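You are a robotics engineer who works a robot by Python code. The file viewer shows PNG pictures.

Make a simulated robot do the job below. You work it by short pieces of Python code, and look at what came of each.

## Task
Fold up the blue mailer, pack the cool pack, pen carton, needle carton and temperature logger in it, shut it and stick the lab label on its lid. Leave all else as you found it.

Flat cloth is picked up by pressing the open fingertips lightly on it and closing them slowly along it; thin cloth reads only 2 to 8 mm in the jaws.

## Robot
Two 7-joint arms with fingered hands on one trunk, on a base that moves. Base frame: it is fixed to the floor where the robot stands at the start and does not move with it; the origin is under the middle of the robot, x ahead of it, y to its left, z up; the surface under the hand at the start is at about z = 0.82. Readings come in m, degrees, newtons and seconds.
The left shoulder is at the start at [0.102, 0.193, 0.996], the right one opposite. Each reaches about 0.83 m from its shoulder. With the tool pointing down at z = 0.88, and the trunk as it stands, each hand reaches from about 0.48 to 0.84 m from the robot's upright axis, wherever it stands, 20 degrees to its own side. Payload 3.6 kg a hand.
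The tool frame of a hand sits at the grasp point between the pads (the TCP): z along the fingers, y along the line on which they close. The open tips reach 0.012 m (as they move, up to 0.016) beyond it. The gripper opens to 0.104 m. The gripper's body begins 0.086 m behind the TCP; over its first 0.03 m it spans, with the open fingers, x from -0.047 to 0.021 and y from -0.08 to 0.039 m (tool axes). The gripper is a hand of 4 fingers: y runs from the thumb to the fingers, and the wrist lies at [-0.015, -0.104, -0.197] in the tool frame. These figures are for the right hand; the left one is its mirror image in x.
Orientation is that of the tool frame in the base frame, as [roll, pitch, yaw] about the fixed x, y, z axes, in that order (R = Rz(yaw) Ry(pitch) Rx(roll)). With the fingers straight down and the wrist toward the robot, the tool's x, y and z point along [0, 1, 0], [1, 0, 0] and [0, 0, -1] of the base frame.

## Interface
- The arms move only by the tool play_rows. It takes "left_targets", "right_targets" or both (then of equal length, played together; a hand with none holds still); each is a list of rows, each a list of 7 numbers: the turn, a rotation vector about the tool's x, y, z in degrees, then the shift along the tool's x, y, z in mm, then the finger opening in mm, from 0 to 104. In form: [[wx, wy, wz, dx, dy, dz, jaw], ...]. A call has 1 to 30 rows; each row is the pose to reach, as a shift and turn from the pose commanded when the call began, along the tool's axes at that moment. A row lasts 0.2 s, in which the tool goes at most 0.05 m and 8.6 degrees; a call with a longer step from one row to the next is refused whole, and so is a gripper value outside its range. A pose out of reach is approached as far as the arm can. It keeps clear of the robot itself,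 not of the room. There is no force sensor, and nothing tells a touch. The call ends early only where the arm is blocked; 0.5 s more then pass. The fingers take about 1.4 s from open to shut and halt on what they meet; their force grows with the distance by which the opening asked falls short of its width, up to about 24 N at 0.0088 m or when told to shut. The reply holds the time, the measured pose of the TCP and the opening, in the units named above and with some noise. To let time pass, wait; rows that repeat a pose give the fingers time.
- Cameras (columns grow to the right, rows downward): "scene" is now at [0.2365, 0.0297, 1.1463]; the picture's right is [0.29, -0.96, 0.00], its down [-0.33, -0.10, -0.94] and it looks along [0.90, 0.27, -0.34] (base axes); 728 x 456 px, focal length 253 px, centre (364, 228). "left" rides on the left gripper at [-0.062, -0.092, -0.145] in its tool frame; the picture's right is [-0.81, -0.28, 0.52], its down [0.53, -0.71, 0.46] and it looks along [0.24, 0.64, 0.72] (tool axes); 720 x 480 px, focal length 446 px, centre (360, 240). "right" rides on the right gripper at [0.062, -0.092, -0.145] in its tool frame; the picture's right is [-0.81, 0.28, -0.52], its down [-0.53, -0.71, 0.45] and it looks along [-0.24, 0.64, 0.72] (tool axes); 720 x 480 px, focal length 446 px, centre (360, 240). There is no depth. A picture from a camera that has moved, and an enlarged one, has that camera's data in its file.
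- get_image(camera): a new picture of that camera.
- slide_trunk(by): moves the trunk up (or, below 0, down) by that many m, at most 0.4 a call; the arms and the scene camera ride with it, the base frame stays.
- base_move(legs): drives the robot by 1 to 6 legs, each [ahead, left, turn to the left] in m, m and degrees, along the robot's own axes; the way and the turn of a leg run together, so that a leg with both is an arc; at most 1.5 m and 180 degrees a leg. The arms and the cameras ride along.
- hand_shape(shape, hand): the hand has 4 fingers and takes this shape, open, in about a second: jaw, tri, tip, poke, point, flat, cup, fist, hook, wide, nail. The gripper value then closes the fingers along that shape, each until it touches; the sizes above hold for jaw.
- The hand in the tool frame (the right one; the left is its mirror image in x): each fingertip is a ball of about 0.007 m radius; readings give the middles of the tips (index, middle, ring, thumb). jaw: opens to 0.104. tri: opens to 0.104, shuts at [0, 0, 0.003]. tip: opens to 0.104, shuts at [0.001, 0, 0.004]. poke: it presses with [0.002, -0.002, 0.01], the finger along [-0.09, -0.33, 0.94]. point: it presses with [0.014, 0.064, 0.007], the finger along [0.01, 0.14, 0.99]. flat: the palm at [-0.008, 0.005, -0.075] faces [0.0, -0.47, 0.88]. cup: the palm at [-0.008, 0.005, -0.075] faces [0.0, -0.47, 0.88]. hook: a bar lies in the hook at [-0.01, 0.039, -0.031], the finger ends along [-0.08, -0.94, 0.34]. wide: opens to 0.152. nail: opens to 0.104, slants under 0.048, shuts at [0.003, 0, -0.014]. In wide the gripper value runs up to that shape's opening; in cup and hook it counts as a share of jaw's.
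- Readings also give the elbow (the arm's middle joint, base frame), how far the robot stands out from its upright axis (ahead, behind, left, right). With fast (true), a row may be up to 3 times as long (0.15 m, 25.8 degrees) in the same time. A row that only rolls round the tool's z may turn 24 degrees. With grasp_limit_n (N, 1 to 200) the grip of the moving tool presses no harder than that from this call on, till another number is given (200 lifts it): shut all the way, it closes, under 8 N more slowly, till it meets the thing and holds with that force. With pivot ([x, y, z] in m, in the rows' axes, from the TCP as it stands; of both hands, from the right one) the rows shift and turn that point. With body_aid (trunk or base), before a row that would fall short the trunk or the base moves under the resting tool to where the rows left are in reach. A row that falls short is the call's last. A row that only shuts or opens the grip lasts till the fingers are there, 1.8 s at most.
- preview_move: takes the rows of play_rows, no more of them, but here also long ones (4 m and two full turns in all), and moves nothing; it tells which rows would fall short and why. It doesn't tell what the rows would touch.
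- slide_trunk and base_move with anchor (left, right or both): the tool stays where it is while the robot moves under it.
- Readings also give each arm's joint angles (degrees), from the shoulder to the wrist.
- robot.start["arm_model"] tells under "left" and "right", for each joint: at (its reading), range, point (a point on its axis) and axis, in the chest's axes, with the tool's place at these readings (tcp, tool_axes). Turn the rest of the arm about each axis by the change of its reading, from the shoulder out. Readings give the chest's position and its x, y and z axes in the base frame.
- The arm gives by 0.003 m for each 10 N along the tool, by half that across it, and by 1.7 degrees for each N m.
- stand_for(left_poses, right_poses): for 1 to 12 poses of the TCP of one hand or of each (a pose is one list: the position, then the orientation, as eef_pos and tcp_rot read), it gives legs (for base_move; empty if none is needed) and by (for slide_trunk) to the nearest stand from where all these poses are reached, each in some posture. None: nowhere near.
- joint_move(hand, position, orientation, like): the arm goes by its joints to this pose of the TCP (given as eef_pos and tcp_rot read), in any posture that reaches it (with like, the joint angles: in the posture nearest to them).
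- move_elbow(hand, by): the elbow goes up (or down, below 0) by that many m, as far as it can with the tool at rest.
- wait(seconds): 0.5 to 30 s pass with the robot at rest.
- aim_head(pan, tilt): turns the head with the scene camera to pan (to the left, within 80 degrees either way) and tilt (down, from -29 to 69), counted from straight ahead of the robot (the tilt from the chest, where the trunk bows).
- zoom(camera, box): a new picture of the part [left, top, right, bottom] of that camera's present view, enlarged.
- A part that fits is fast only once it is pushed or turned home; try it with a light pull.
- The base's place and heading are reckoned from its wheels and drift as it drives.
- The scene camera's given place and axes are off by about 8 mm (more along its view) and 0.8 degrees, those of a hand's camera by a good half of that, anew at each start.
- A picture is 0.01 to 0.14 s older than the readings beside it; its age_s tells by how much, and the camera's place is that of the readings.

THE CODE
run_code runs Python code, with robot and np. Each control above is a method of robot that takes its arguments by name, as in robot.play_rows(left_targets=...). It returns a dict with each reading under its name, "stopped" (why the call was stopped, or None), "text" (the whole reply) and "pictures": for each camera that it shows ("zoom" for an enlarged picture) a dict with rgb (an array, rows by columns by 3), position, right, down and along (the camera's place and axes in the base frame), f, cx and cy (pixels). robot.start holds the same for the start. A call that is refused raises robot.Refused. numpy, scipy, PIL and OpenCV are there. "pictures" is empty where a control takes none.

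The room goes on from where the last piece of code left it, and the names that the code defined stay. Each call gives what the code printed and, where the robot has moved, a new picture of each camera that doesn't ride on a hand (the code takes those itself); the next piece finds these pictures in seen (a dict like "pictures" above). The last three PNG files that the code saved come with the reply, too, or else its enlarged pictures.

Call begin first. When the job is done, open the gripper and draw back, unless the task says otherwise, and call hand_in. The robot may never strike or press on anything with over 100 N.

Request:
begin()

```text
The code runs in /workdir/runs/start0.
time_s: 0.0
left_eef_pos: [0.3371, 0.3848, 1.0759]
left_tcp_rot: [180.0, 0.0, 90.0]
left_finger_gap: 0.1036
left_shape: jaw
left_fingertips: [[-0.0058, 0.0582, 0.0026], [0.0112, 0.0592, 0.0043], [0.0288, 0.0604, 0.0002], [-0.0007, -0.0587, 0.0009]]
left_joint angles: [17.1, 91.3, 86.0, 115.5, 103.5, -114.7, 29.7]
left_elbow: [0.119, 0.5069, 1.0294]
right_eef_pos: [0.4158, 0.0555, 1.0582]
right_tcp_rot: [179.9, -0.1, 90.0]
right_finger_gap: 0.1037
right_shape: jaw
right_fingertips: [[0.0058, 0.0584, 0.0035], [-0.0113, 0.0588, 0.005], [-0.028, 0.0597, 0.0008], [-0.0002, -0.0594, 0.0022]]
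right_joint angles: [155.5, 10.6, -64.7, 106.6, -92.9, 115.0, -86.8]
right_elbow: [0.3757, -0.2237, 1.1501]
trunk travel left (down, up): [-0.223, 0.313]
robot x, y, heading: [-0.0015, 0.0011, -0.1]
stands out: [0.492, 0.295, 0.567, 0.288]
chest position: [0.0854, 0.0003, 1.0094]
chest axes: [[0.7863, 0.0, -0.6178], [0.0, 1.0, 0.0], [0.6178, 0.0, 0.7863]]
head pan, tilt: [16.8, 20.1]
at 0 s; pictures: scene
```

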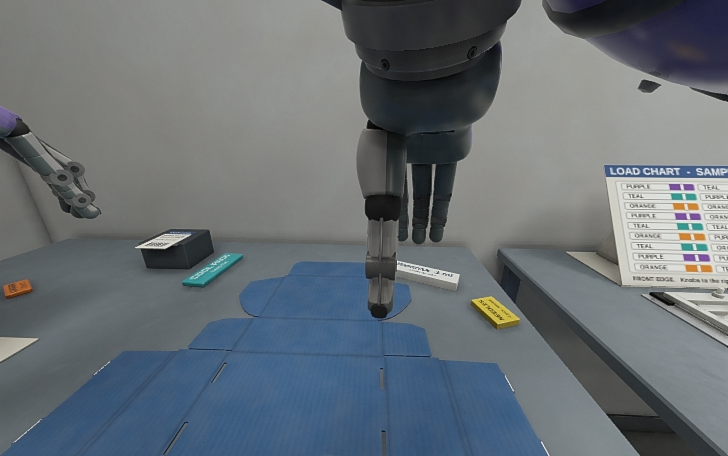

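```python
import json, numpy as np
from PIL import Image
print(robot.start.keys())
print(robot.start['text'])
print(json.dumps(robot.start['arm_model'],default=lambda o:np.asarray(o).tolist()))
def save(p,name):
    Image.fromarray(np.asarray(p['rgb']).astype(np.uint8)).save(name)
r=robot.get_image(camera='left'); save(r['pictures']['left'],'l.png')
r=robot.get_image(camera='right'); save(r['pictures']['right'],'r.png')
print(r['text'])
r=robot.aim_head(pan=15,tilt=45)
print(r['text'])
```

```text
dict_keys(['stopped', 'text', 'time_s', 'left_eef_pos', 'left_tcp_rot', 'left_finger_gap', 'left_shape', 'left_fingertips', 'left_joint angles', 'left_elbow', 'right_eef_pos', 'right_tcp_rot', 'right_finger_gap', 'right_shape', 'right_fingertips', 'right_joint angles', 'right_elbow', 'trunk travel left (down, up)', 'robot x, y, heading', 'stands out', 'chest position', 'chest axes', 'head pan, tilt', 'pictures', 'arm_model'])
time_s: 0.0
left_eef_pos: [0.3371, 0.3848, 1.0759]
left_tcp_rot: [180.0, 0.0, 90.0]
left_finger_gap: 0.1036
left_shape: jaw
left_fingertips: [[-0.0058, 0.0582, 0.0026], [0.0112, 0.0592, 0.0043], [0.0288, 0.0604, 0.0002], [-0.0007, -0.0587, 0.0009]]
left_joint angles: [17.1, 91.3, 86.0, 115.5, 103.5, -114.7, 29.7]
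left_elbow: [0.119, 0.5069, 1.0294]
right_eef_pos: [0.4158, 0.0555, 1.0582]
right_tcp_rot: [179.9, -0.1, 90.0]
right_finger_gap: 0.1037
right_shape: jaw
right_fingertips: [[0.0058, 0.0584, 0.0035], [-0.0113, 0.0588, 0.005], [-0.028, 0.0597, 0.0008], [-0.0002, -0.0594, 0.0022]]
right_joint angles: [155.5, 10.6, -64.7, 106.6, -92.9, 115.0, -86.8]
right_elbow: [0.3757, -0.2237, 1.1501]
trunk travel left (down, up): [-0.223, 0.313]
robot x, y, heading: [-0.0015, 0.0011, -0.1]
stands out: [0.492, 0.295, 0.567, 0.288]
chest position: [0.0854, 0.0003, 1.0094]
chest axes: [[0.7863, 0.0, -0.6178], [0.0, 1.0, 0.0], [0.6178, 0.0, 0.7863]]
head pan, tilt: [16.8, 20.1]
{"left": {"at": [17.07, 91.28, 86.04, 115.55, 103.54, -114.69, 29.74], "range": [[-66.0, 170.0], [-23.0, 147.0], [-147.0, 147.0], [2.0, 144.0], [-164.0, 164.0], [-115.0, 115.0], [-172.0, 172.0]], "point": [[0.02, 0.1246, 0.0], [0.02, 0.1926, 0.0], [0.0194, 0.2862, 0.002], [0.0113, 0.5039, 0.0351], [-0.0103, 0.4883, 0.128], [-0.0498, 0.4, 0.2982], [0.0034, 0.4, 0.2841]], "axis": [[0.0, -1.0, 0.0], [0.956, 0.0, 0.2935], [0.0066, -0.9998, -0.0213], [0.9739, 0.0015, 0.2269], [0.2018, 0.4512, -0.8693], [-0.1272, -0.868, -0.48], [-0.9666, 0.0, 0.2561]], "slides": [false, false, false, false, false, false, false], "tcp": [0.1542, 0.385, 0.2076], "tool_axes": [[0.0002, 1.0, 0.0006], [0.7863, -0.0005, 0.6179], [0.6179, 0.0004, -0.7863]]}, "right": {"at": [155.52, 10.62, -64.69, 106.63, -92.93, 115.03, -86.76], "range": [[-66.0, 170.0], [-23.0, 147.0], [-147.0, 147.0], [2.0, 144.0], [-164.0, 164.0], [-115.0, 115.0], [-172.0, 172.0]], "point": [[0.02, -0.1246, 0.0], [0.02, -0.1926, 0.0], [0.0581, -0.2099, 0.0837], [0.1377, -0.2242, 0.2887], [0.1074, -0.1386, 0.3219], [0.0246, 0.0384, 0.3334], [0.0777, 0.0385, 0.3194]], "axis": [[0.0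, -1.0, 0.0], [0.9101, 0.0, -0.4144], [0.4073, -0.1843, 0.8945], [-0.8554, -0.4202, 0.3029], [-0.4232, 0.9041, 0.0591], [-0.2545, -0.0561, -0.9654], [0.9669, 0.0013, -0.255]], "slides": [false, false, false, false, false, false, false], "tcp": [0.2286, 0.0538, 0.2431], "tool_axes": [[-0.0012, 1.0, 0.0008], [0.7856, 0.0005, 0.6188], [0.6188, 0.0013, -0.7856]]}}
taken
time_s: 1.0
left_eef_pos: [0.3371, 0.3848, 1.0759]
left_tcp_rot: [180.0, 0.0, 90.0]
left_finger_gap: 0.1036
left_shape: jaw
left_fingertips: [[-0.0058, 0.0582, 0.0026], [0.0112, 0.0592, 0.0043], [0.0288, 0.0604, 0.0002], [-0.0007, -0.0587, 0.0009]]
left_joint angles: [17.1, 91.3, 86.0, 115.5, 103.5, -114.7, 29.7]
left_elbow: [0.119, 0.5069, 1.0294]
right_eef_pos: [0.4158, 0.0554, 1.0582]
right_tcp_rot: [179.9, -0.1, 90.0]
right_finger_gap: 0.1037
right_shape: jaw
right_fingertips: [[0.0058, 0.0584, 0.0035], [-0.0113, 0.0588, 0.005], [-0.028, 0.0597, 0.0008], [-0.0002, -0.0594, 0.0022]]
right_joint angles: [155.5, 10.6, -64.7, 106.6, -92.9, 115.0, -86.8]
right_elbow: [0.3757, -0.2237, 1.1501]
trunk travel left (down, up): [-0.223, 0.313]
robot x, y, heading: [-0.0015, 0.0011, -0.1]
stands out: [0.492, 0.295, 0.567, 0.288]
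chest position: [0.0854, 0.0003, 1.0094]
chest axes: [[0.7863, 0.0, -0.6178], [0.0, 1.0, 0.0], [0.6178, 0.0, 0.7863]]
head pan, tilt: [16.6, 21.7]
cut short: leg 1
at 1 s; pictures: scene, l.png, r.png
```

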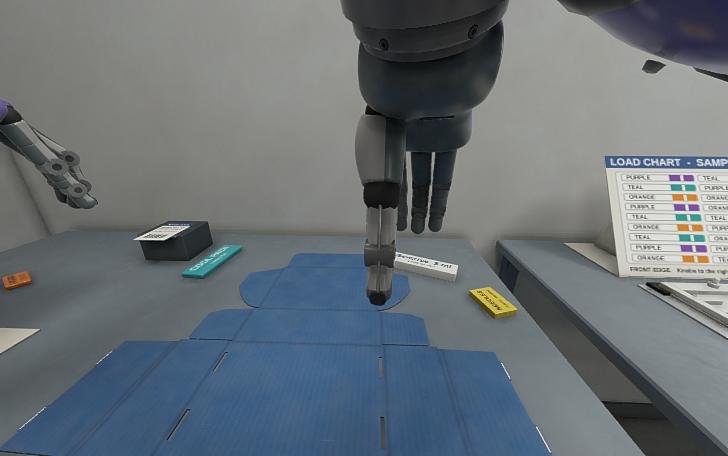

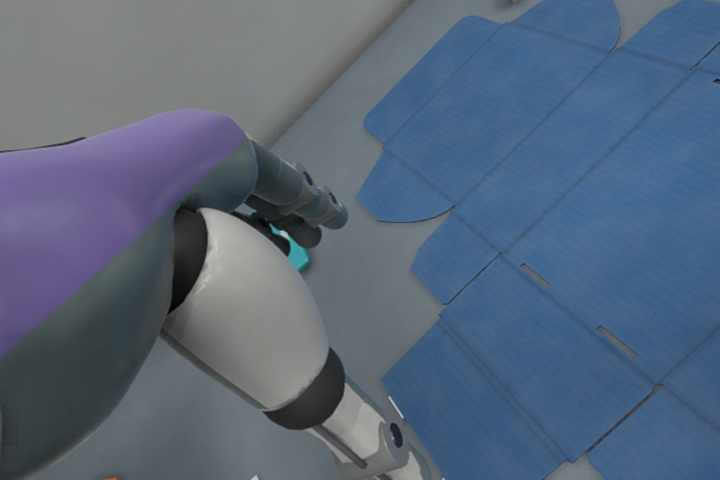

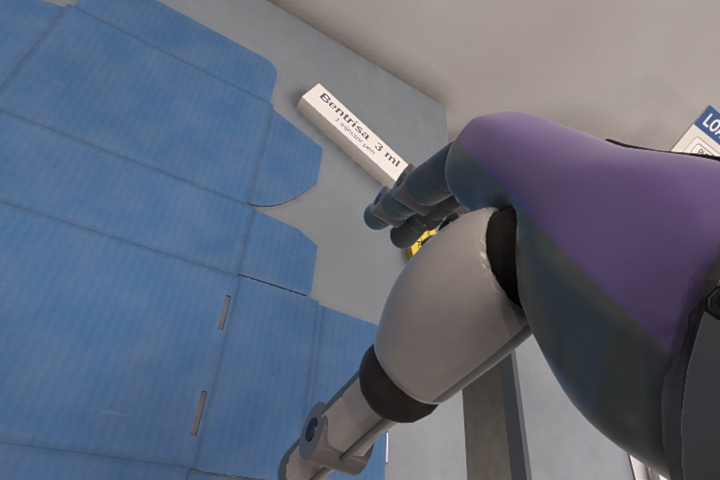

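```python
lib = r'''
import numpy as np, json
from PIL import Image, ImageDraw
from scipy.spatial.transform import Rotation as Rot, Slerp
np.set_printoptions(precision=4,suppress=True,linewidth=160)
S={'last':None,'cmd':{},'jaw':{'left':104,'right':104}}
def save(p,name,scale=1):
    im=Image.fromarray(np.asarray(p['rgb']).astype(np.uint8))
    if scale!=1: im=im.resize((int(im.width*scale),int(im.height*scale)),Image.LANCZOS)
    im.save(name)
def RM(rpy): return Rot.from_euler('xyz',rpy,degrees=True).as_matrix()
def RPY(R): return Rot.from_matrix(R).as_euler('xyz',degrees=True)
def RV(v): return Rot.from_rotvec(np.radians(np.asarray(v,float))).as_matrix()
def Rx(a): return RV([a,0,0])
def Ry(a): return RV([0,a,0])
def Rz(a): return RV([0,0,a])
def U(v):
    v=np.asarray(v,float); return v/np.linalg.norm(v)
def upd(r):
    if 'left_eef_pos' in r: S['last']=r
    return r
def meas(h):
    r=S['last']; return np.array(r[h+'_eef_pos'],float),RM(r[h+'_tcp_rot'])
def sync(h=None):
    for k in ([h] if h else ['left','right']): S['cmd'][k]=meas(k)
def st(hs=('left','right')):
    r=S['last']
    for h in hs:
        e=''
        if h in S['cmd']:
            p,R=meas(h); pc,Rc=S['cmd'][h]
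            e='err(mm) %s %.1fdeg'%(np.round((p-pc)*1000,1),np.degrees(Rot.from_matrix(R@Rc.T).magnitude()))
        print(h,r[h+'_eef_pos'],r[h+'_tcp_rot'],'gap',r[h+'_finger_gap'],r[h+'_shape'],'q',r[h+'_joint angles'],'elb',r[h+'_elbow'],e)
    print(' t',r['time_s'],'base',r['robot x, y, heading'],'chest',r['chest position'],'stopped',r['stopped'])
def tail(r):
    L=r['text'].split('\n'); out=[]
    keys=('time_s','left_','right_','trunk travel','robot x','stands out','chest ','head pan')
    return ' | '.join(l for l in L if not l.startswith(keys))
def ray(p,u,v):
    d=np.array(p['along'])+np.array(p['right'])*(u-p['cx'])/p['f']+np.array(p['down'])*(v-p['cy'])/p['f']
    return np.array(p['position'],float),U(d)
def onz(p,u,v,z):
    o,d=ray(p,u,v); return o+d*(z-o[2])/d[2]
def proj(p,X):
    d=np.asarray(X,float)-np.array(p['position']); z=d@np.array(p['along'])
    return np.stack([p['cx']+p['f']*(d@np.array(p['right']))/z,p['cy']+p['f']*(d@np.array(p['down']))/z],-1)
def tri(obs):
    A=np.zeros((3,3));b=np.zeros(3);rs=[ray(*o) for o in obs]
    for o,d in rs:
        M=np.eye(3)-np.outer(d,d);A+=M;b+=M@o
    X=np.linalg.solve(A,b)
    return X,[round(1000*np.linalg.norm(np.cross(X-o,d)),1) for o,d in rs]
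def shot(cam,name=None,scale=1):
    r=upd(robot.get_image(camera=cam)); p=r['pictures'][cam]
    if name: save(p,name,scale)
    return p
def zoom(cam,box,name=None):
    r=upd(robot.zoom(camera=cam,box=[int(b) for b in box])); p=r['pictures']['zoom']
    if name: save(p,name)
    return p
def interp(p0,R0,j0,wps,v=0.03,w=7.0):
    """wps: list of (p,R,jaw[,n]) -> list of poses"""
    out=[]
    for wp in wps:
        p1=p0 if wp[0] is None else np.asarray(wp[0],float)
        R1=R0 if (len(wp)<2 or wp[1] is None) else np.asarray(wp[1])
        j1=j0 if (len(wp)<3 or wp[2] is None) else wp[2]
        rv=Rot.from_matrix(R0.T@R1).as_rotvec()
        n=max(1,int(np.ceil(np.linalg.norm(p1-p0)/v-1e-6)),int(np.ceil(np.degrees(np.linalg.norm(rv))/w-1e-6)))
        if len(wp)>3: n=max(n,wp[3])
        for i in range(1,n+1):
            t=i/n
            out.append((p0+(p1-p0)*t,R0@Rot.from_rotvec(rv*t).as_matrix(),j0+(j1-j0)*t))
        p0,R0,j0=p1,R1,j1
    return out
def torows(h,poses):
    pc,Rc=S['cmd'][h]
    return [[float(x) for x in list(np.degrees(Rot.from_matrix(Rc.T@R).as_rotvec()))+list(Rc.T@(p-pc)*1000)+[j]] for p,R,j in poses]
def play(P,quiet=False,**kw):
    n=max(len(x) for x in P.values())
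    for h in P: P[h]=P[h]+[P[h][-1]]*(n-len(P[h]))
    for i in range(0,n,30):
        args={h+'_targets':torows(h,P[h][i:i+30]) for h in P}
        r=upd(robot.play_rows(**args,**kw))
        for h in P:
            p,R,j=P[h][i:i+30][-1]; S['cmd'][h]=(p,R); S['jaw'][h]=j
        t=tail(r)
        if t and not quiet: print('  >',t)
        if r['stopped']:
            print('STOPPED',r['stopped'],t)
            for h in P: sync(h)
            return False
    return True
def go(left=None,right=None,v=0.03,w=7.0,**kw):
    P={}
    for h,wps in (('left',left),('right',right)):
        if wps is None: continue
        if isinstance(wps,tuple): wps=[wps]
        P[h]=interp(*S['cmd'][h],S['jaw'][h],wps,v,w)
    return play(P,**kw)
def mv(h,p=None,R=None,j=None,n=1,**kw):
    return go(**{h:[(p,R,j,n)]},**kw)
def rel(h,d,j=None,**kw):
    return mv(h,S['cmd'][h][0]+np.array(d,float),None,j,**kw)
def prev(h,wps):
    if isinstance(wps,tuple): wps=[wps]
    poses=interp(*S['cmd'][h],S['jaw'][h],wps,10,170)
    r=robot.preview_move(**{h+'_targets':torows(h,poses)})
    return tail(r)
def head(pan,tilt):
    r=upd(robot.aim_head(pan=pan,tilt=tilt)); print('head',r['head pan, tilt'],tail(r)); return r
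R0=RM([180,0,90])
'''
open('lib.py','w').write(lib); exec(lib)
upd(r); sync()
print(prev('right',([0.45,-0.15,1.06],R0)))
mv('right',[0.45,-0.15,1.06],R0); st()
head(15,45)
```

```text
every row is in reach | right fingertips at the last pose, as now bent (base frame): [[0.509, -0.146, 1.057], [0.51, -0.163, 1.056], [0.51, -0.18, 1.06], [0.392, -0.152, 1.058]]
  > right joints allow a turn about the tool's z of: [30.0, -60.0]
left [0.3371, 0.3849, 1.0759] [180.0, 0.0, 90.0] gap 0.1036 jaw q [17.0, 91.1, 86.0, 115.7, 103.5, -114.6, 29.7] elb [0.119, 0.5069, 1.0294] err(mm) [0.  0.1 0. ] 0.0deg
right [0.4512, -0.1511, 1.0598] [179.9, -0.2, 90.1] gap 0.1037 jaw q [153.6, 48.7, -63.9, 118.4, -88.5, 108.7, -111.8] elb [0.3003, -0.408, 1.1042] err(mm) [ 1.2 -1.1 -0.2] 0.2deg
 t 2.9 base [-0.0015, 0.0011, -0.1] chest [0.0853, 0.0008, 1.0095] stopped None
head [15.0, 44.9]
at 4 s; pictures: scene
```

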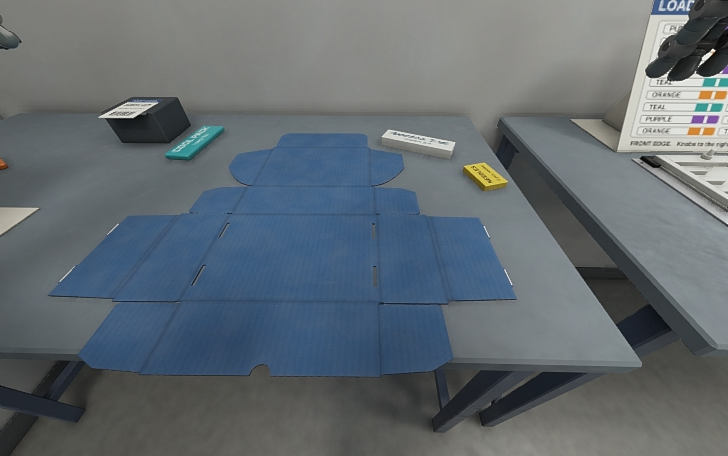

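```python
P0=seen['scene']; print({k:P0[k] for k in P0 if k!='rgb'})
z1=zoom('scene',[30,190,280,390],'a.png')
z2=zoom('scene',[290,190,540,390],'b.png')
z3=zoom('scene',[90,80,520,220],'c.png')
print(z1['rgb'].shape,{k:z1[k] for k in z1 if k!='rgb'})
head(55,40)
```

```text
{'position': array([0.2234, 0.023 , 1.1049]), 'right': array([ 0.2586, -0.966 ,  0.    ]), 'down': array([-0.6823, -0.1827, -0.7079]), 'along': array([ 0.6838,  0.1831, -0.7063]), 'f': 253.3, 'cx': 364.0, 'cy': 228.0, 'age_s': 0.032}
(456, 728, 3) {'position': array([0.2234, 0.023 , 1.1049]), 'right': array([ 0.2586, -0.966 ,  0.    ]), 'down': array([-0.6823, -0.1827, -0.7079]), 'along': array([ 0.6838,  0.1831, -0.7063]), 'f': 577.6, 'cx': 829.9, 'cy': 86.6, 'age_s': 0.032}
head [55.1, 40.0]
at 6 s; pictures: scene, a.png, b.png, c.png
```

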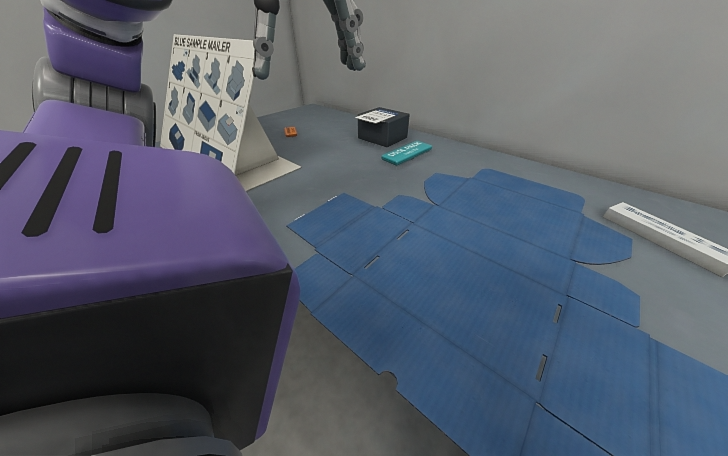

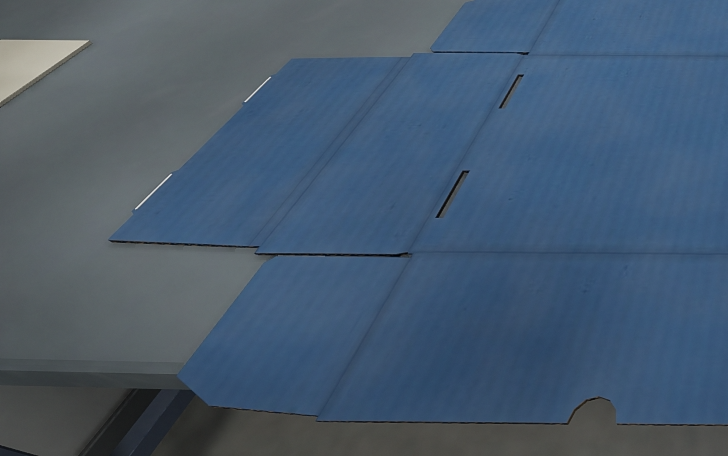

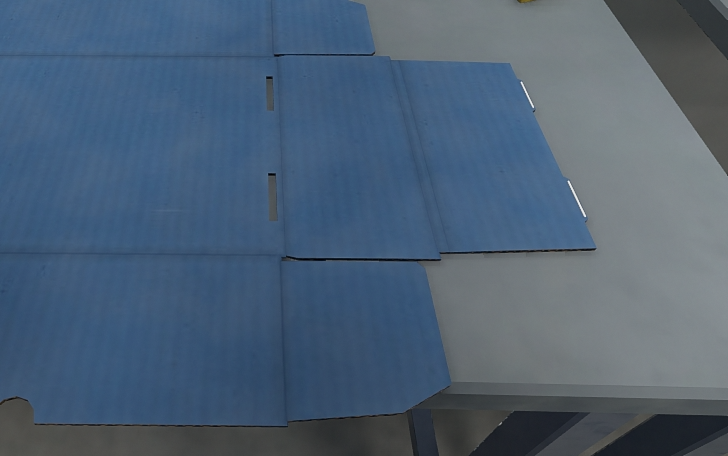

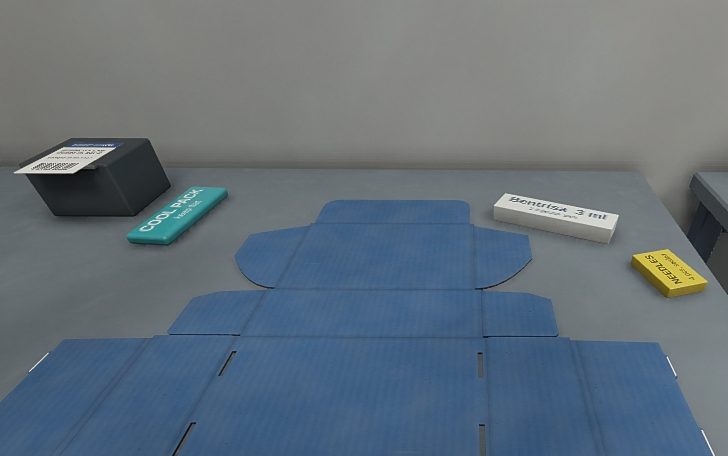

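```python
P1=seen['scene']; print({k:P1[k] for k in P1 if k!='rgb'})
z1=zoom('scene',[145,28,270,110],'a.png')
z2=zoom('scene',[145,95,270,177],'b.png')
z3=zoom('scene',[270,85,440,185],'c.png')
```

```text
{'position': array([0.1909, 0.0763, 1.1127]), 'right': array([ 0.8201, -0.5723,  0.    ]), 'down': array([-0.3679, -0.5272, -0.766 ]), 'along': array([ 0.4383,  0.6282, -0.6429]), 'f': 253.3, 'cx': 364.0, 'cy': 228.0, 'age_s': 0.038}
at 6 s; pictures: a.png, b.png, c.png
```

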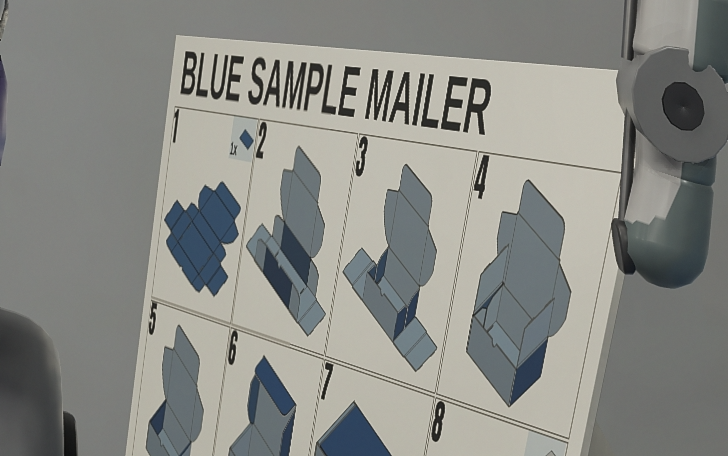

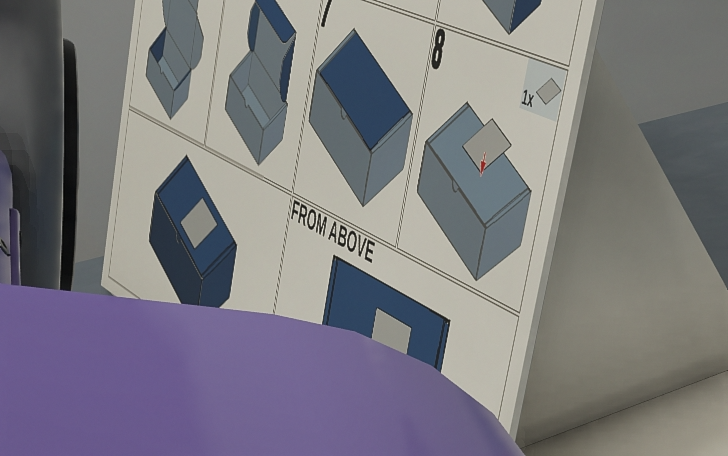

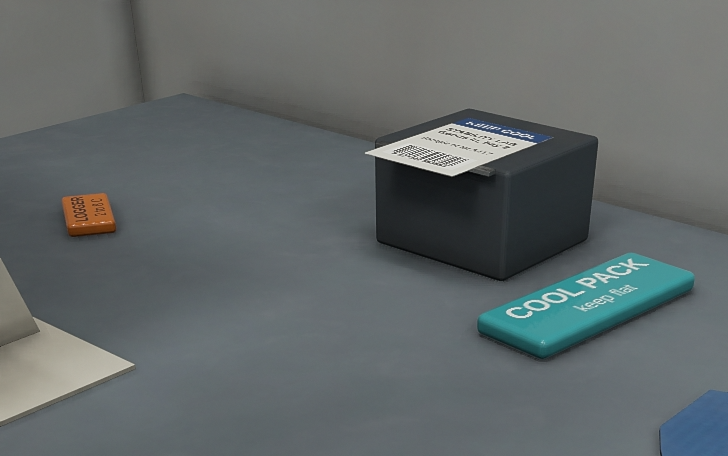

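```python
r=upd(robot.slide_trunk(by=0.15)); print(r['text']); sync()
head(62,40)
P2=shot('scene','a.png')
head(15,55)
```

```text
time_s: 8.0
left_eef_pos: [0.335, 0.3847, 1.2241]
left_tcp_rot: [-179.9, 0.0, 90.0]
left_finger_gap: 0.1036
left_shape: jaw
left_fingertips: [[-0.0058, 0.0582, 0.0026], [0.0112, 0.0592, 0.0043], [0.0288, 0.0604, 0.0002], [-0.0007, -0.0587, 0.0009]]
left_joint angles: [39.1, 95.8, 50.0, 111.8, 103.4, -108.0, 27.6]
left_elbow: [0.087, 0.5039, 1.1958]
right_eef_pos: [0.45, -0.1504, 1.209]
right_tcp_rot: [179.9, -0.2, 90.0]
right_finger_gap: 0.1037
right_shape: jaw
right_fingertips: [[0.0058, 0.0584, 0.0035], [-0.0113, 0.0588, 0.005], [-0.028, 0.0597, 0.0008], [-0.0002, -0.0594, 0.0022]]
right_joint angles: [137.1, 43.0, -54.2, 112.6, -96.1, 115.1, -116.4]
right_elbow: [0.3075, -0.3883, 1.2254]
trunk travel left (down, up): [-0.373, 0.163]
robot x, y, heading: [-0.0015, 0.0011, -0.1]
stands out: [0.527, 0.267, 0.566, 0.463]
chest position: [0.0584, 0.0006, 1.1496]
chest axes: [[0.8631, 0.0, -0.505], [0.0, 1.0, -0.0001], [0.505, 0.0001, 0.8631]]
head pan, tilt: [55.1, 40.0]
head [62.1, 40.0] 
head [15.0, 55.0]
at 11 s; pictures: scene, a.png
```

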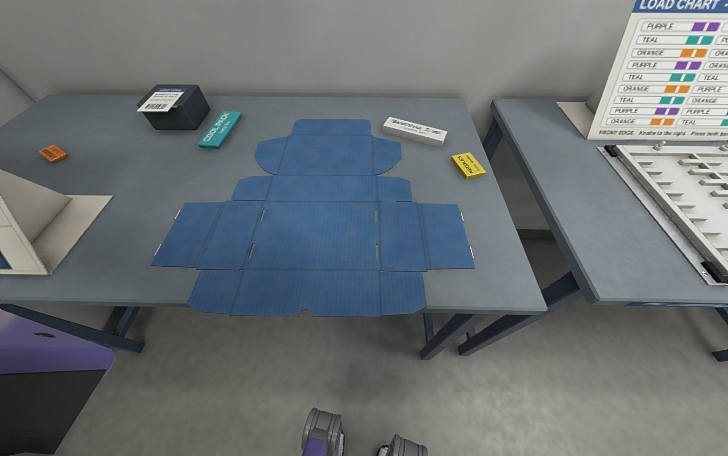

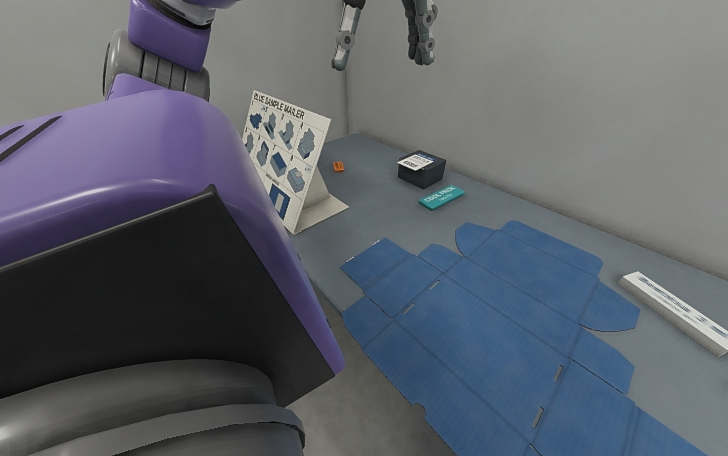

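```python
P3=seen['scene']; print({k:P3[k] for k in P3 if k!='rgb'})
pairs={'baseFL':((178,301),(243.5,269)),'baseFR':((380,303),(380,270)),'baseBR':((376,214),(378,202)),'baseBL':((228,214),(265,201)),
'sideL_f':((48,296),(151,265)),'sideR_f':((516,299),(475,268)),'tableFR':((641,366),(548,311))}
for k,(a,b) in pairs.items(): print(k,tri([(P0,*a),(P3,*b)]),onz(P0,*a,0.823),onz(P3,*b,0.823))
import cv2
def ortho(p,z,xr,yr,res=0.001,yaw=0,org=(0,0),grid=0.05):
    xs=np.arange(xr[1],xr[0],-res); ys=np.arange(yr[1],yr[0],-res)
    X,Y=np.meshgrid(xs,ys,indexing='ij'); c,s=np.cos(np.radians(yaw)),np.sin(np.radians(yaw))
    W=np.stack([org[0]+c*X-s*Y,org[1]+s*X+c*Y,np.full_like(X,z)],-1)
    uv=proj(p,W).astype(np.float32)
    im=cv2.remap(np.asarray(p['rgb']).astype(np.uint8),uv[...,0]-0.5,uv[...,1]-0.5,cv2.INTER_CUBIC)
    im=Image.fromarray(im); d=ImageDraw.Draw(im)
    if grid:
        for x in np.arange(np.ceil(xr[0]/grid)*grid,xr[1],grid):
            r_=(xr[1]-x)/res; d.line([(0,r_),(12,r_)],fill=(255,255,0)); d.text((14,r_-5),'%.2f'%x,fill=(255,255,0))
            for y in np.arange(np.ceil(yr[0]/grid)*grid,yr[1],grid):
                c_=(yr[1]-y)/res; d.line([(c_-2,r_),(c_+2,r_)],fill=(255,255,0)); d.line([(c_,r_-2),(c_,r_+2)],fill=(255,255,0))
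        for y in np.arange(np.ceil(yr[0]/grid)*grid,yr[1],grid):
            c_=(yr[1]-y)/res; d.text((c_-12,2),'%.2f'%y,fill=(255,255,0))
    return im
ortho(P3,0.823,(0.2,0.95),(-0.3,0.8)).save('a.png')
ortho(P0,0.823,(0.2,0.95),(-0.3,0.8)).save('b.png')
```

```text
{'position': array([0.1781, 0.0202, 1.2358]), 'right': array([ 0.2594, -0.9658,  0.    ]), 'down': array([-0.7916, -0.2126, -0.5729]), 'along': array([ 0.5533,  0.1486, -0.8196]), 'f': 253.3, 'cx': 364.0, 'cy': 228.0, 'age_s': 0.034}
baseFL (array([0.3116, 0.2732, 0.8335]), [np.float64(0.4), np.float64(0.4)]) [0.3155 0.2831 0.823 ] [0.3146 0.2798 0.823 ]
baseFR (array([0.3708, 0.0432, 0.8339]), [np.float64(0.0), np.float64(0.0)]) [0.3767 0.0439 0.823 ] [0.376  0.0438 0.823 ]
baseBR (array([0.518 , 0.0819, 0.8371]), [np.float64(0.3), np.float64(0.3)]) [0.5334 0.0853 0.823 ] [0.5302 0.0837 0.823 ]
baseBL (array([0.4592, 0.3093, 0.8364]), [np.float64(1.2), np.float64(1.2)]) [0.4696 0.3238 0.823 ] [0.47   0.3188 0.823 ]
sideL_f (array([0.2795, 0.4481, 0.8202]), [np.float64(0.4), np.float64(0.4)]) [0.2794 0.4442 0.823 ] [0.2784 0.4451 0.823 ]
sideR_f (array([ 0.4318, -0.1226,  0.812 ]), [np.float64(1.4), np.float64(1.4)]) [ 0.4252 -0.1165  0.823 ] [ 0.4239 -0.1196  0.823 ]
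tableFR (array([ 0.3892, -0.2504,  0.798 ]), [np.float64(1.3), np.float64(1.3)]) [ 0.377  -0.2281  0.823 ] [ 0.3758 -0.235   0.823 ]
at 11 s; pictures: a.png, b.png
```

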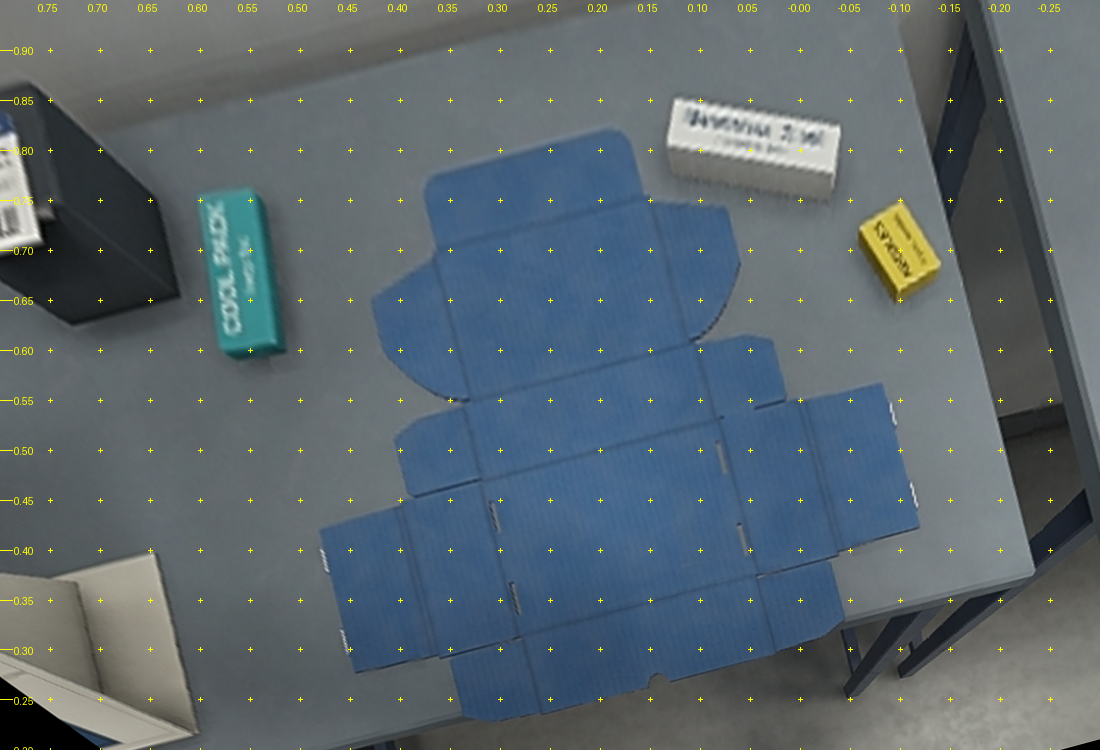

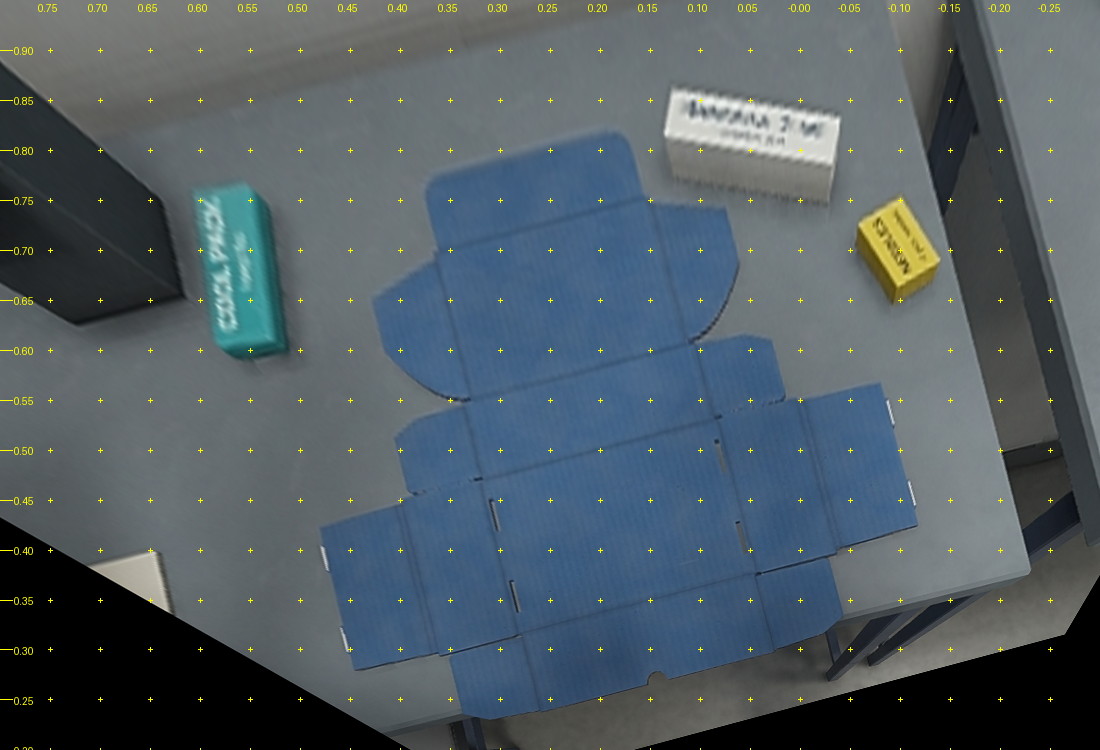

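```python
lib2=r'''
import cv2
from scipy.optimize import least_squares
AM=robot.start['arm_model']
def fk_chest(h,q,full=False):
    m=AM[h]; R=np.eye(3); t=np.zeros(3); pts=[]
    for i in range(7):
        a=np.array(m['axis'][i]); a=a/np.linalg.norm(a); c=np.array(m['point'][i])
        pts.append(R@c+t)
        th=np.radians(q[i]-m['at'][i]); K=np.array([[0,-a[2],a[1]],[a[2],0,-a[0]],[-a[1],a[0],0]])
        Ri=np.eye(3)+np.sin(th)*K+(1-np.cos(th))*K@K
        t=t+R@(c-Ri@c); R=R@Ri
    p=R@np.array(m['tcp'])+t; Rt=R@np.array(m['tool_axes']).T
    return (p,Rt,np.array(pts)) if full else (p,Rt)
def chest():
    r=S['last']; return np.array(r['chest position']),np.array(r['chest axes']).T
def fk(h,q,ch=None):
    c,C=ch or chest(); p,R,pts=fk_chest(h,q,True); return c+C@p,C@R,c+pts@C.T
def ik(h,p,R,q0=None,ch=None,wq=0.0005,margin=2):
    ch=ch or chest(); rg=np.array(AM[h]['range'])
    q0=np.array(S['last'][h+'_joint angles'] if q0 is None else q0,float)
    lo,hi=rg[:,0]+margin,rg[:,1]-margin
    def f(q):
        pp,RR,_=fk(h,q,ch)
        return np.r_[(pp-p)*100,Rot.from_matrix(RR@R.T).as_rotvec()*20,(q-q0)*wq]
    s=least_squares(f,np.clip(q0,lo+.01,hi-.01),bounds=(lo,hi),x_scale=30,max_nfev=60)
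    e=s.fun; return s.x,np.linalg.norm(e[:3])*10,np.degrees(np.linalg.norm(e[3:6])/20)
def iks(h,p,R,ch=None,n=12,seed=0):
    rg=np.array(AM[h]['range']); rs=np.random.RandomState(seed); out=[]
    for i in range(n):
        q,ep,er=ik(h,p,R,rs.uniform(rg[:,0]*.8,rg[:,1]*.8),ch)
        if ep<2 and er<1: out.append(q)
    return out
def ortho(p,z,xr,yr,res=0.001,yaw=0,org=(0,0),grid=0.05):
    xs=np.arange(xr[1],xr[0],-res); ys=np.arange(yr[1],yr[0],-res)
    X,Y=np.meshgrid(xs,ys,indexing='ij'); c,s=np.cos(np.radians(yaw)),np.sin(np.radians(yaw))
    W=np.stack([org[0]+c*X-s*Y,org[1]+s*X+c*Y,np.full_like(X,z)],-1)
    uv=proj(p,W).astype(np.float32)
    uv[((W-p['position'])@p['along'])<0.01]=-10
    im=cv2.remap(np.asarray(p['rgb']).astype(np.uint8),uv[...,0]-0.5,uv[...,1]-0.5,cv2.INTER_CUBIC)
    im=Image.fromarray(im); d=ImageDraw.Draw(im)
    if grid:
        for x in np.arange(np.ceil(xr[0]/grid)*grid,xr[1],grid):
            r_=(xr[1]-x)/res; d.line([(0,r_),(12,r_)],fill=(255,255,0)); d.text((14,r_-5),'%.2f'%x,fill=(255,255,0))
            for y in np.arange(np.ceil(yr[0]/grid)*grid,yr[1],grid):
                c_=(yr[1]-y)/res; d.line([(c_-2,r_),(c_+2,r_)],fill=(255,255,0)); d.line([(c_,r_-2),(c_,r_+2)],fill=(255,255,0))
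        for y in np.arange(np.ceil(yr[0]/grid)*grid,yr[1],grid):
            c_=(yr[1]-y)/res; d.text((c_-12,2),'%.2f'%y,fill=(255,255,0))
    return im
'''
open('lib2.py','w').write(lib2); exec(lib2)
for h in ('left','right'):
    p,R,pts=fk(h,S['last'][h+'_joint angles']); print(p,meas(h)[0],RPY(R)); print(pts)
    print('wrist pts in tool frame',(pts[4:]-p)@R)
ortho(P3,0.823,(-0.2,0.44),(-0.36,0.36),res=0.0007,yaw=14.3,org=(0.423,0.183)).save('a.png')
```

```text
[0.3357 0.3853 1.228 ] [0.3358 0.3846 1.2261] [179.9708  -0.0117  89.9781]
[[0.0757 0.1251 1.1396]
 [0.0757 0.1931 1.1396]
 [0.0742 0.2862 1.1491]
 [0.0859 0.5012 1.1962]
 [0.1359 0.4866 1.2776]
 [0.2312 0.4003 1.4253]
 [0.2643 0.4003 1.3813]]
wrist pts in tool frame [[ 0.1012 -0.1998 -0.0497]
 [ 0.015  -0.1044 -0.1973]
 [ 0.015  -0.0713 -0.1533]]
[ 0.4508 -0.1509  1.2112] [ 0.4505 -0.1518  1.2099] [179.9919  -0.142   89.9744]
[[ 0.0757 -0.1241  1.1396]
 [ 0.0757 -0.1921  1.1396]
 [ 0.1412 -0.256   1.1594]
 [ 0.3046 -0.3876  1.2265]
 [ 0.3336 -0.3248  1.2941]
 [ 0.3464 -0.1664  1.4084]
 [ 0.3794 -0.1663  1.3645]]
wrist pts in tool frame [[-0.1738 -0.1172 -0.0833]
 [-0.0151 -0.1044 -0.1972]
 [-0.0151 -0.0713 -0.1533]]
at 11 s; pictures: a.png
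```

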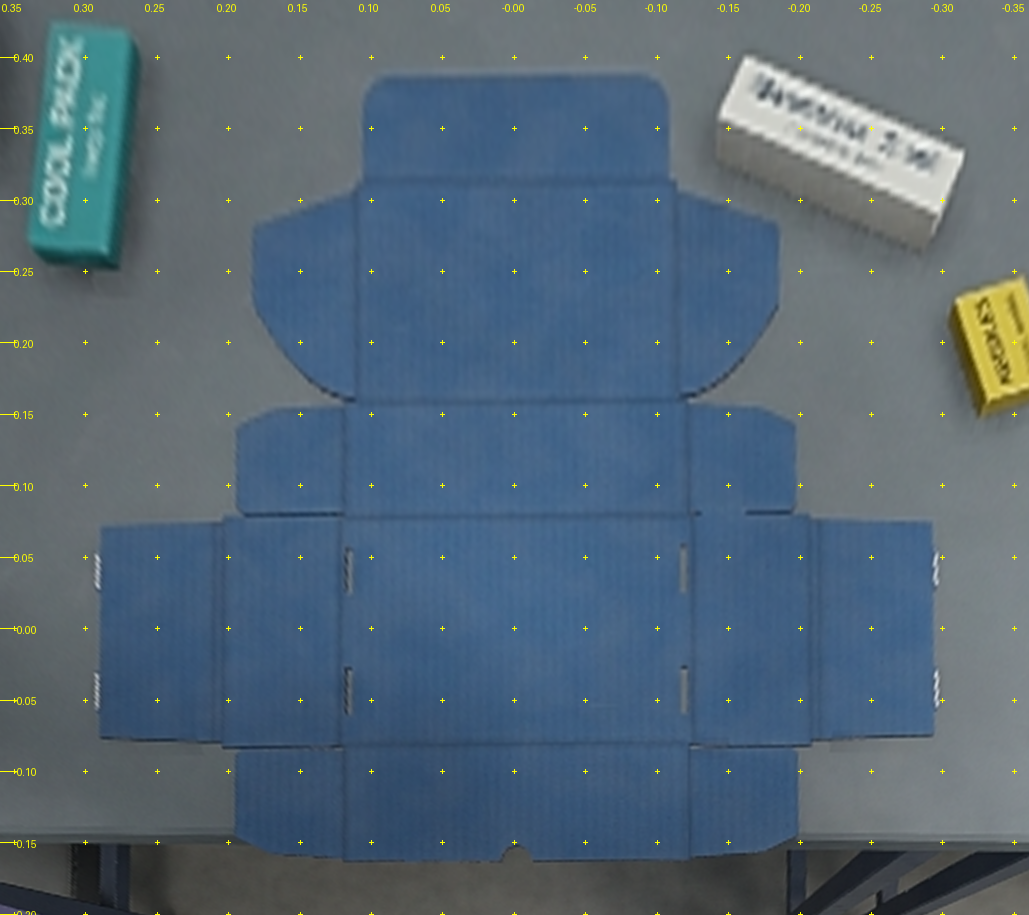

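```python
head(-75,45); shot('scene','a.png')
head(0,50)
r=upd(robot.base_move(legs=[[-0.12,0.045,0],[0,0,14.4]])); print(r['text']); sync()
```

```text
head [-75.0, 45.0] 
head [-0.1, 50.0] 
time_s: 16.8
left_eef_pos: [0.1112, 0.5008, 1.2257]
left_tcp_rot: [-179.9, 0.1, 104.5]
left_finger_gap: 0.1036
left_shape: jaw
left_fingertips: [[-0.0058, 0.0582, 0.0026], [0.0112, 0.0592, 0.0043], [0.0288, 0.0604, 0.0002], [-0.0007, -0.0587, 0.0009]]
left_joint angles: [39.1, 95.9, 50.1, 111.7, 103.4, -108.0, 27.6]
left_elbow: [-0.1584, 0.55, 1.1947]
right_eef_pos: [0.3566, 0.0101, 1.2094]
right_tcp_rot: [-180.0, 0.1, 104.5]
right_finger_gap: 0.1038
right_shape: jaw
right_fingertips: [[0.0058, 0.0584, 0.0035], [-0.0113, 0.0588, 0.005], [-0.028, 0.0597, 0.0008], [-0.0002, -0.0594, 0.0022]]
right_joint angles: [137.2, 43.0, -54.2, 112.4, -96.0, 115.3, -116.6]
right_elbow: [0.2751, -0.2524, 1.2263]
trunk travel left (down, up): [-0.371, 0.165]
robot x, y, heading: [-0.1199, 0.0387, 14.8]
stands out: [0.527, 0.267, 0.566, 0.463]
chest position: [-0.0611, 0.0588, 1.1492]
chest axes: [[0.8354, 0.2171, -0.5049], [-0.2514, 0.9679, 0.0002], [0.4888, 0.1267, 0.8632]]
head pan, tilt: [-0.1, 50.0]
at 17 s; pictures: scene, a.png
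```

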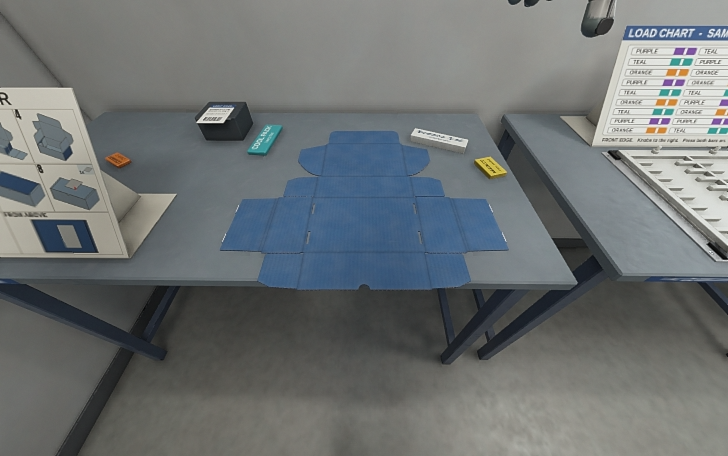

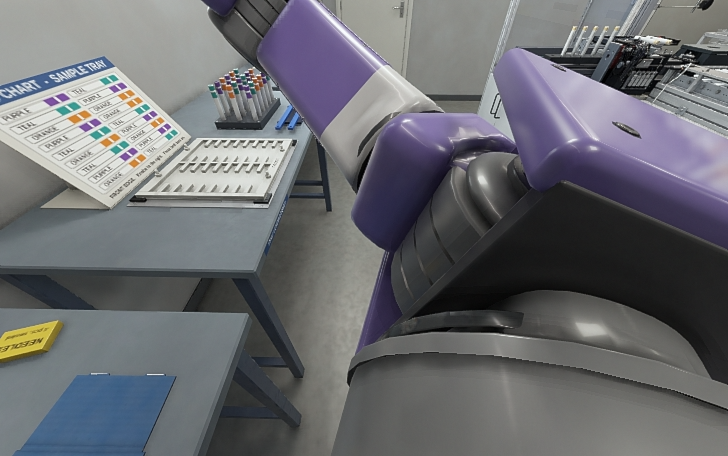

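```python
lib3=r'''
S['T']=(np.array([0.423,0.183,0.0]),14.4)
S['camfix']={}
def W2B(p,R=None):
    o,y=S['T']; Q=Rz(y); return (o+Q@np.asarray(p,float), None if R is None else Q@R)
def B2W(p,R=None):
    o,y=S['T']; Q=Rz(y).T; return (Q@(np.asarray(p,float)-o), None if R is None else Q@R)
def meas(h):
    r=S['last']; return B2W(r[h+'_eef_pos'],RM(r[h+'_tcp_rot']))
def chest():
    r=S['last']; return B2W(r['chest position'],np.array(r['chest axes']).T)
def camW(p,cam,fix=True):
    q=dict(p); pos,M=B2W(p['position'],np.array([p['right'],p['down'],p['along']]).T)
    q['raw']=(pos,M); q['cam']=cam
    if fix and cam in S['camfix']:
        c=S['camfix'][cam]; pos=pos+M@c[:3]; M=M@Rot.from_rotvec(c[3:6]).as_matrix()
    q['position']=pos; q['right'],q['down'],q['along']=M.T
    return q
def shot(cam,name=None,scale=1):
    r=upd(robot.get_image(camera=cam)); p=camW(r['pictures'][cam],cam)
    if name: save(p,name,scale)
    return p
def zoom(cam,box,name=None):
    r=upd(robot.zoom(camera=cam,box=[int(b) for b in box])); p=camW(r['pictures']['zoom'],cam)
    if name: save(p,name)
    return p
def zoomat(cam,X,half=60,name=None):
    p=shot(cam); u,v=proj(p,X); H,Wd=p['rgb'].shape[:2]; hw=half*Wd/H
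    u=np.clip(u,hw,Wd-hw); v=np.clip(v,half,H-half)
    return zoom(cam,[u-hw,v-half,u+hw,v+half],name)
def tips(h):
    p,R=meas(h); return p+np.array(S['last'][h+'_fingertips'])@R.T
def st(hs=('left','right')):
    r=S['last']
    if isinstance(hs,str): hs=[hs]
    for h in hs:
        p,R=meas(h); pc,Rc=S['cmd'][h]
        print(h,p,'z',R[:,2].round(2),'y',R[:,1].round(2),'gap',r[h+'_finger_gap'],r[h+'_shape'],'q',np.round(r[h+'_joint angles']).astype(int),'elb',B2W(r[h+'_elbow'])[0].round(2),'err',np.round((p-pc)*1000,1),'%.1fdeg'%np.degrees(Rot.from_matrix(R@Rc.T).magnitude()))
def tail(r):
    L=r['text'].split('\n')
    keys=('time_s','left_','right_','trunk travel','robot x','stands out','chest ','head pan','left joints allow','right joints allow')
    return ' | '.join(l for l in L if not l.startswith(keys))
def shape(h,s):
    r=upd(robot.hand_shape(shape=s,hand=h)); S['jaw'][h]=152 if s=='wide' else 104; print(h,s,r[h+'_fingertips'],r[h+'_finger_gap'],tail(r))
def jmove(h,p,R,like=None):
    pb,Rb=W2B(p,R); kw={} if like is None else {'like':[float(x) for x in like]}
    r=upd(robot.joint_move(hand=h,position=[float(x) for x in pb],orientation=[float(x) for x in RPY(Rb)],**kw)); sync(h); print('jmove',tail(r),r['stopped'])
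def trunk(by,**kw):
    r=upd(robot.slide_trunk(by=by,**kw)); sync(); print('trunk',r['trunk travel left (down, up)'],chest()[0],tail(r))
def wait(s): upd(robot.wait(seconds=s))
def frame(z,y):
    z=U(z); y=np.asarray(y,float); y=U(y-z*(y@z)); return np.array([np.cross(y,z),y,z]).T
'''
open('lib3.py','w').write(lib3); exec(lib3); sync(); st()
head(35,35)
p=shot('scene')
zoomat('scene',[-0.1,0.62,0.95],110,'a.png')
```

```text
left [-0.223   0.3854  1.2257] z [-0. -0. -1.] y [ 1.  0. -0.] gap 0.1036 jaw q [  39   96   50  112  103 -108   28] elb [-0.47  0.5   1.19] err [0. 0. 0.] 0.0deg
right [-0.1073 -0.151   1.2094] z [ 0. -0. -1.] y [ 1.  0. -0.] gap 0.1038 jaw q [ 137   43  -54  112  -96  115 -117] elb [-0.25 -0.38  1.23] err [0. 0. 0.] 0.0deg
head [34.9, 34.9]
at 18 s; pictures: scene, a.png
```

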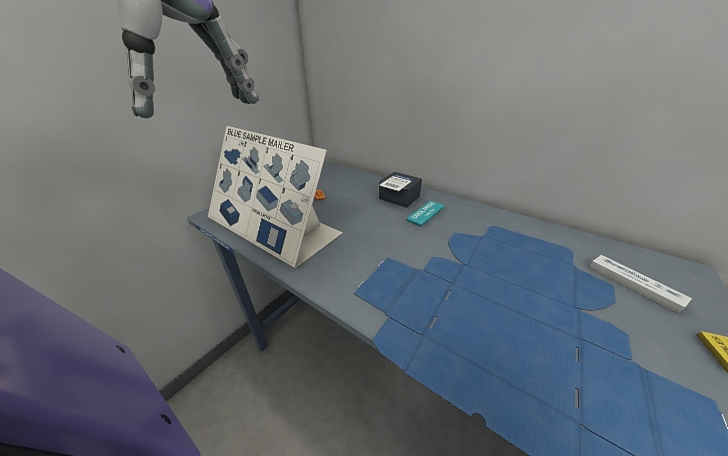

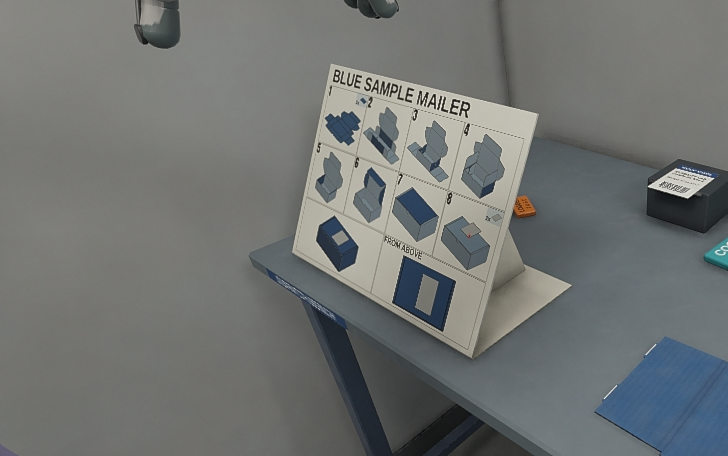

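```python
zoom('scene',[215,135,335,200],'a.png')
zoom('scene',[205,180,325,265],'b.png')
zoom('scene',[185,215,250,256],'c.png')
```

```text
at 18 s; pictures: a.png, b.png, c.png
```

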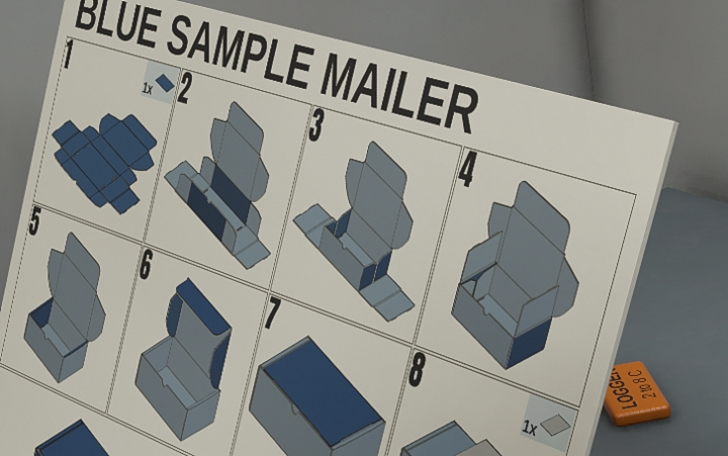

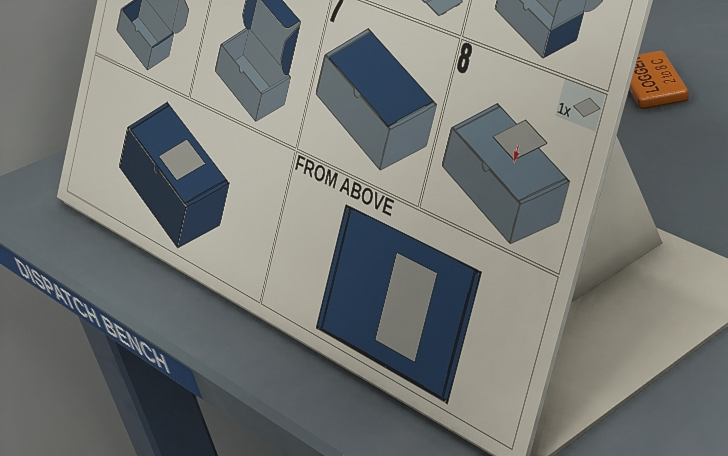

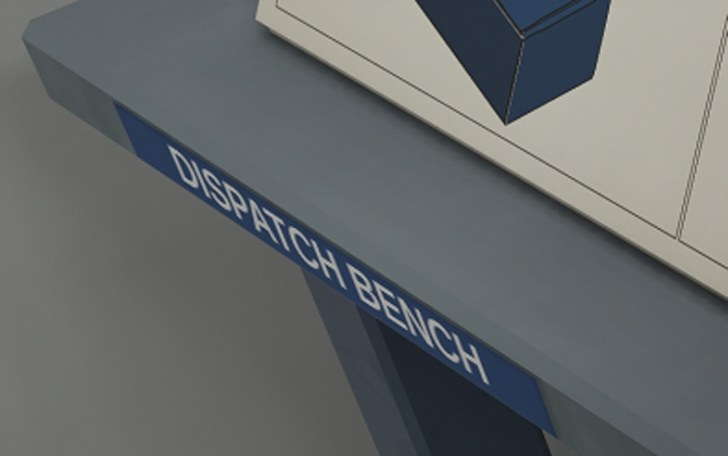

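```python
RD=frame([0,0,-1],[1,0,0])
print(prev('left',([-0.05,0.25,1.03],RD))); print(prev('right',([-0.05,-0.25,1.03],RD)))
go(left=[([-0.12,0.27,1.2],RD),([-0.05,0.25,1.03],RD)],right=[([-0.08,-0.25,1.2],RD),([-0.05,-0.25,1.03],RD)]); st()
head(0,45)
CAL=[]
CAL.append(shot('left','a.png')); CAL.append(shot('right','b.png')); CAL.append(shot('scene'))
```

```text
every row is in reach | left fingertips at the last pose, as now bent (base frame): [[0.37, 0.422, 1.028], [0.367, 0.439, 1.027], [0.363, 0.455, 1.031], [0.255, 0.398, 1.028]]
every row is in reach | right fingertips at the last pose, as now bent (base frame): [[0.492, -0.051, 1.027], [0.497, -0.067, 1.026], [0.501, -0.083, 1.03], [0.38, -0.086, 1.028]]
left [-0.0497  0.2511  1.03  ] z [-0. -0. -1.] y [ 1.  0. -0.] gap 0.1036 jaw q [ -2 121  37 121  81 -55  59] elb [-0.37  0.45  1.27] err [0.3 1.1 0. ] 0.2deg
right [-0.0486 -0.248   1.0311] z [ 0. -0. -1.] y [ 1.  0. -0.] gap 0.1038 jaw q [ 120   68  -72  121 -110   82 -128] elb [-0.34 -0.47  1.15] err [1.4 2.  1.1] 0.1deg
head [0.1, 45.0]
at 23 s; pictures: scene, a.png, b.png
```

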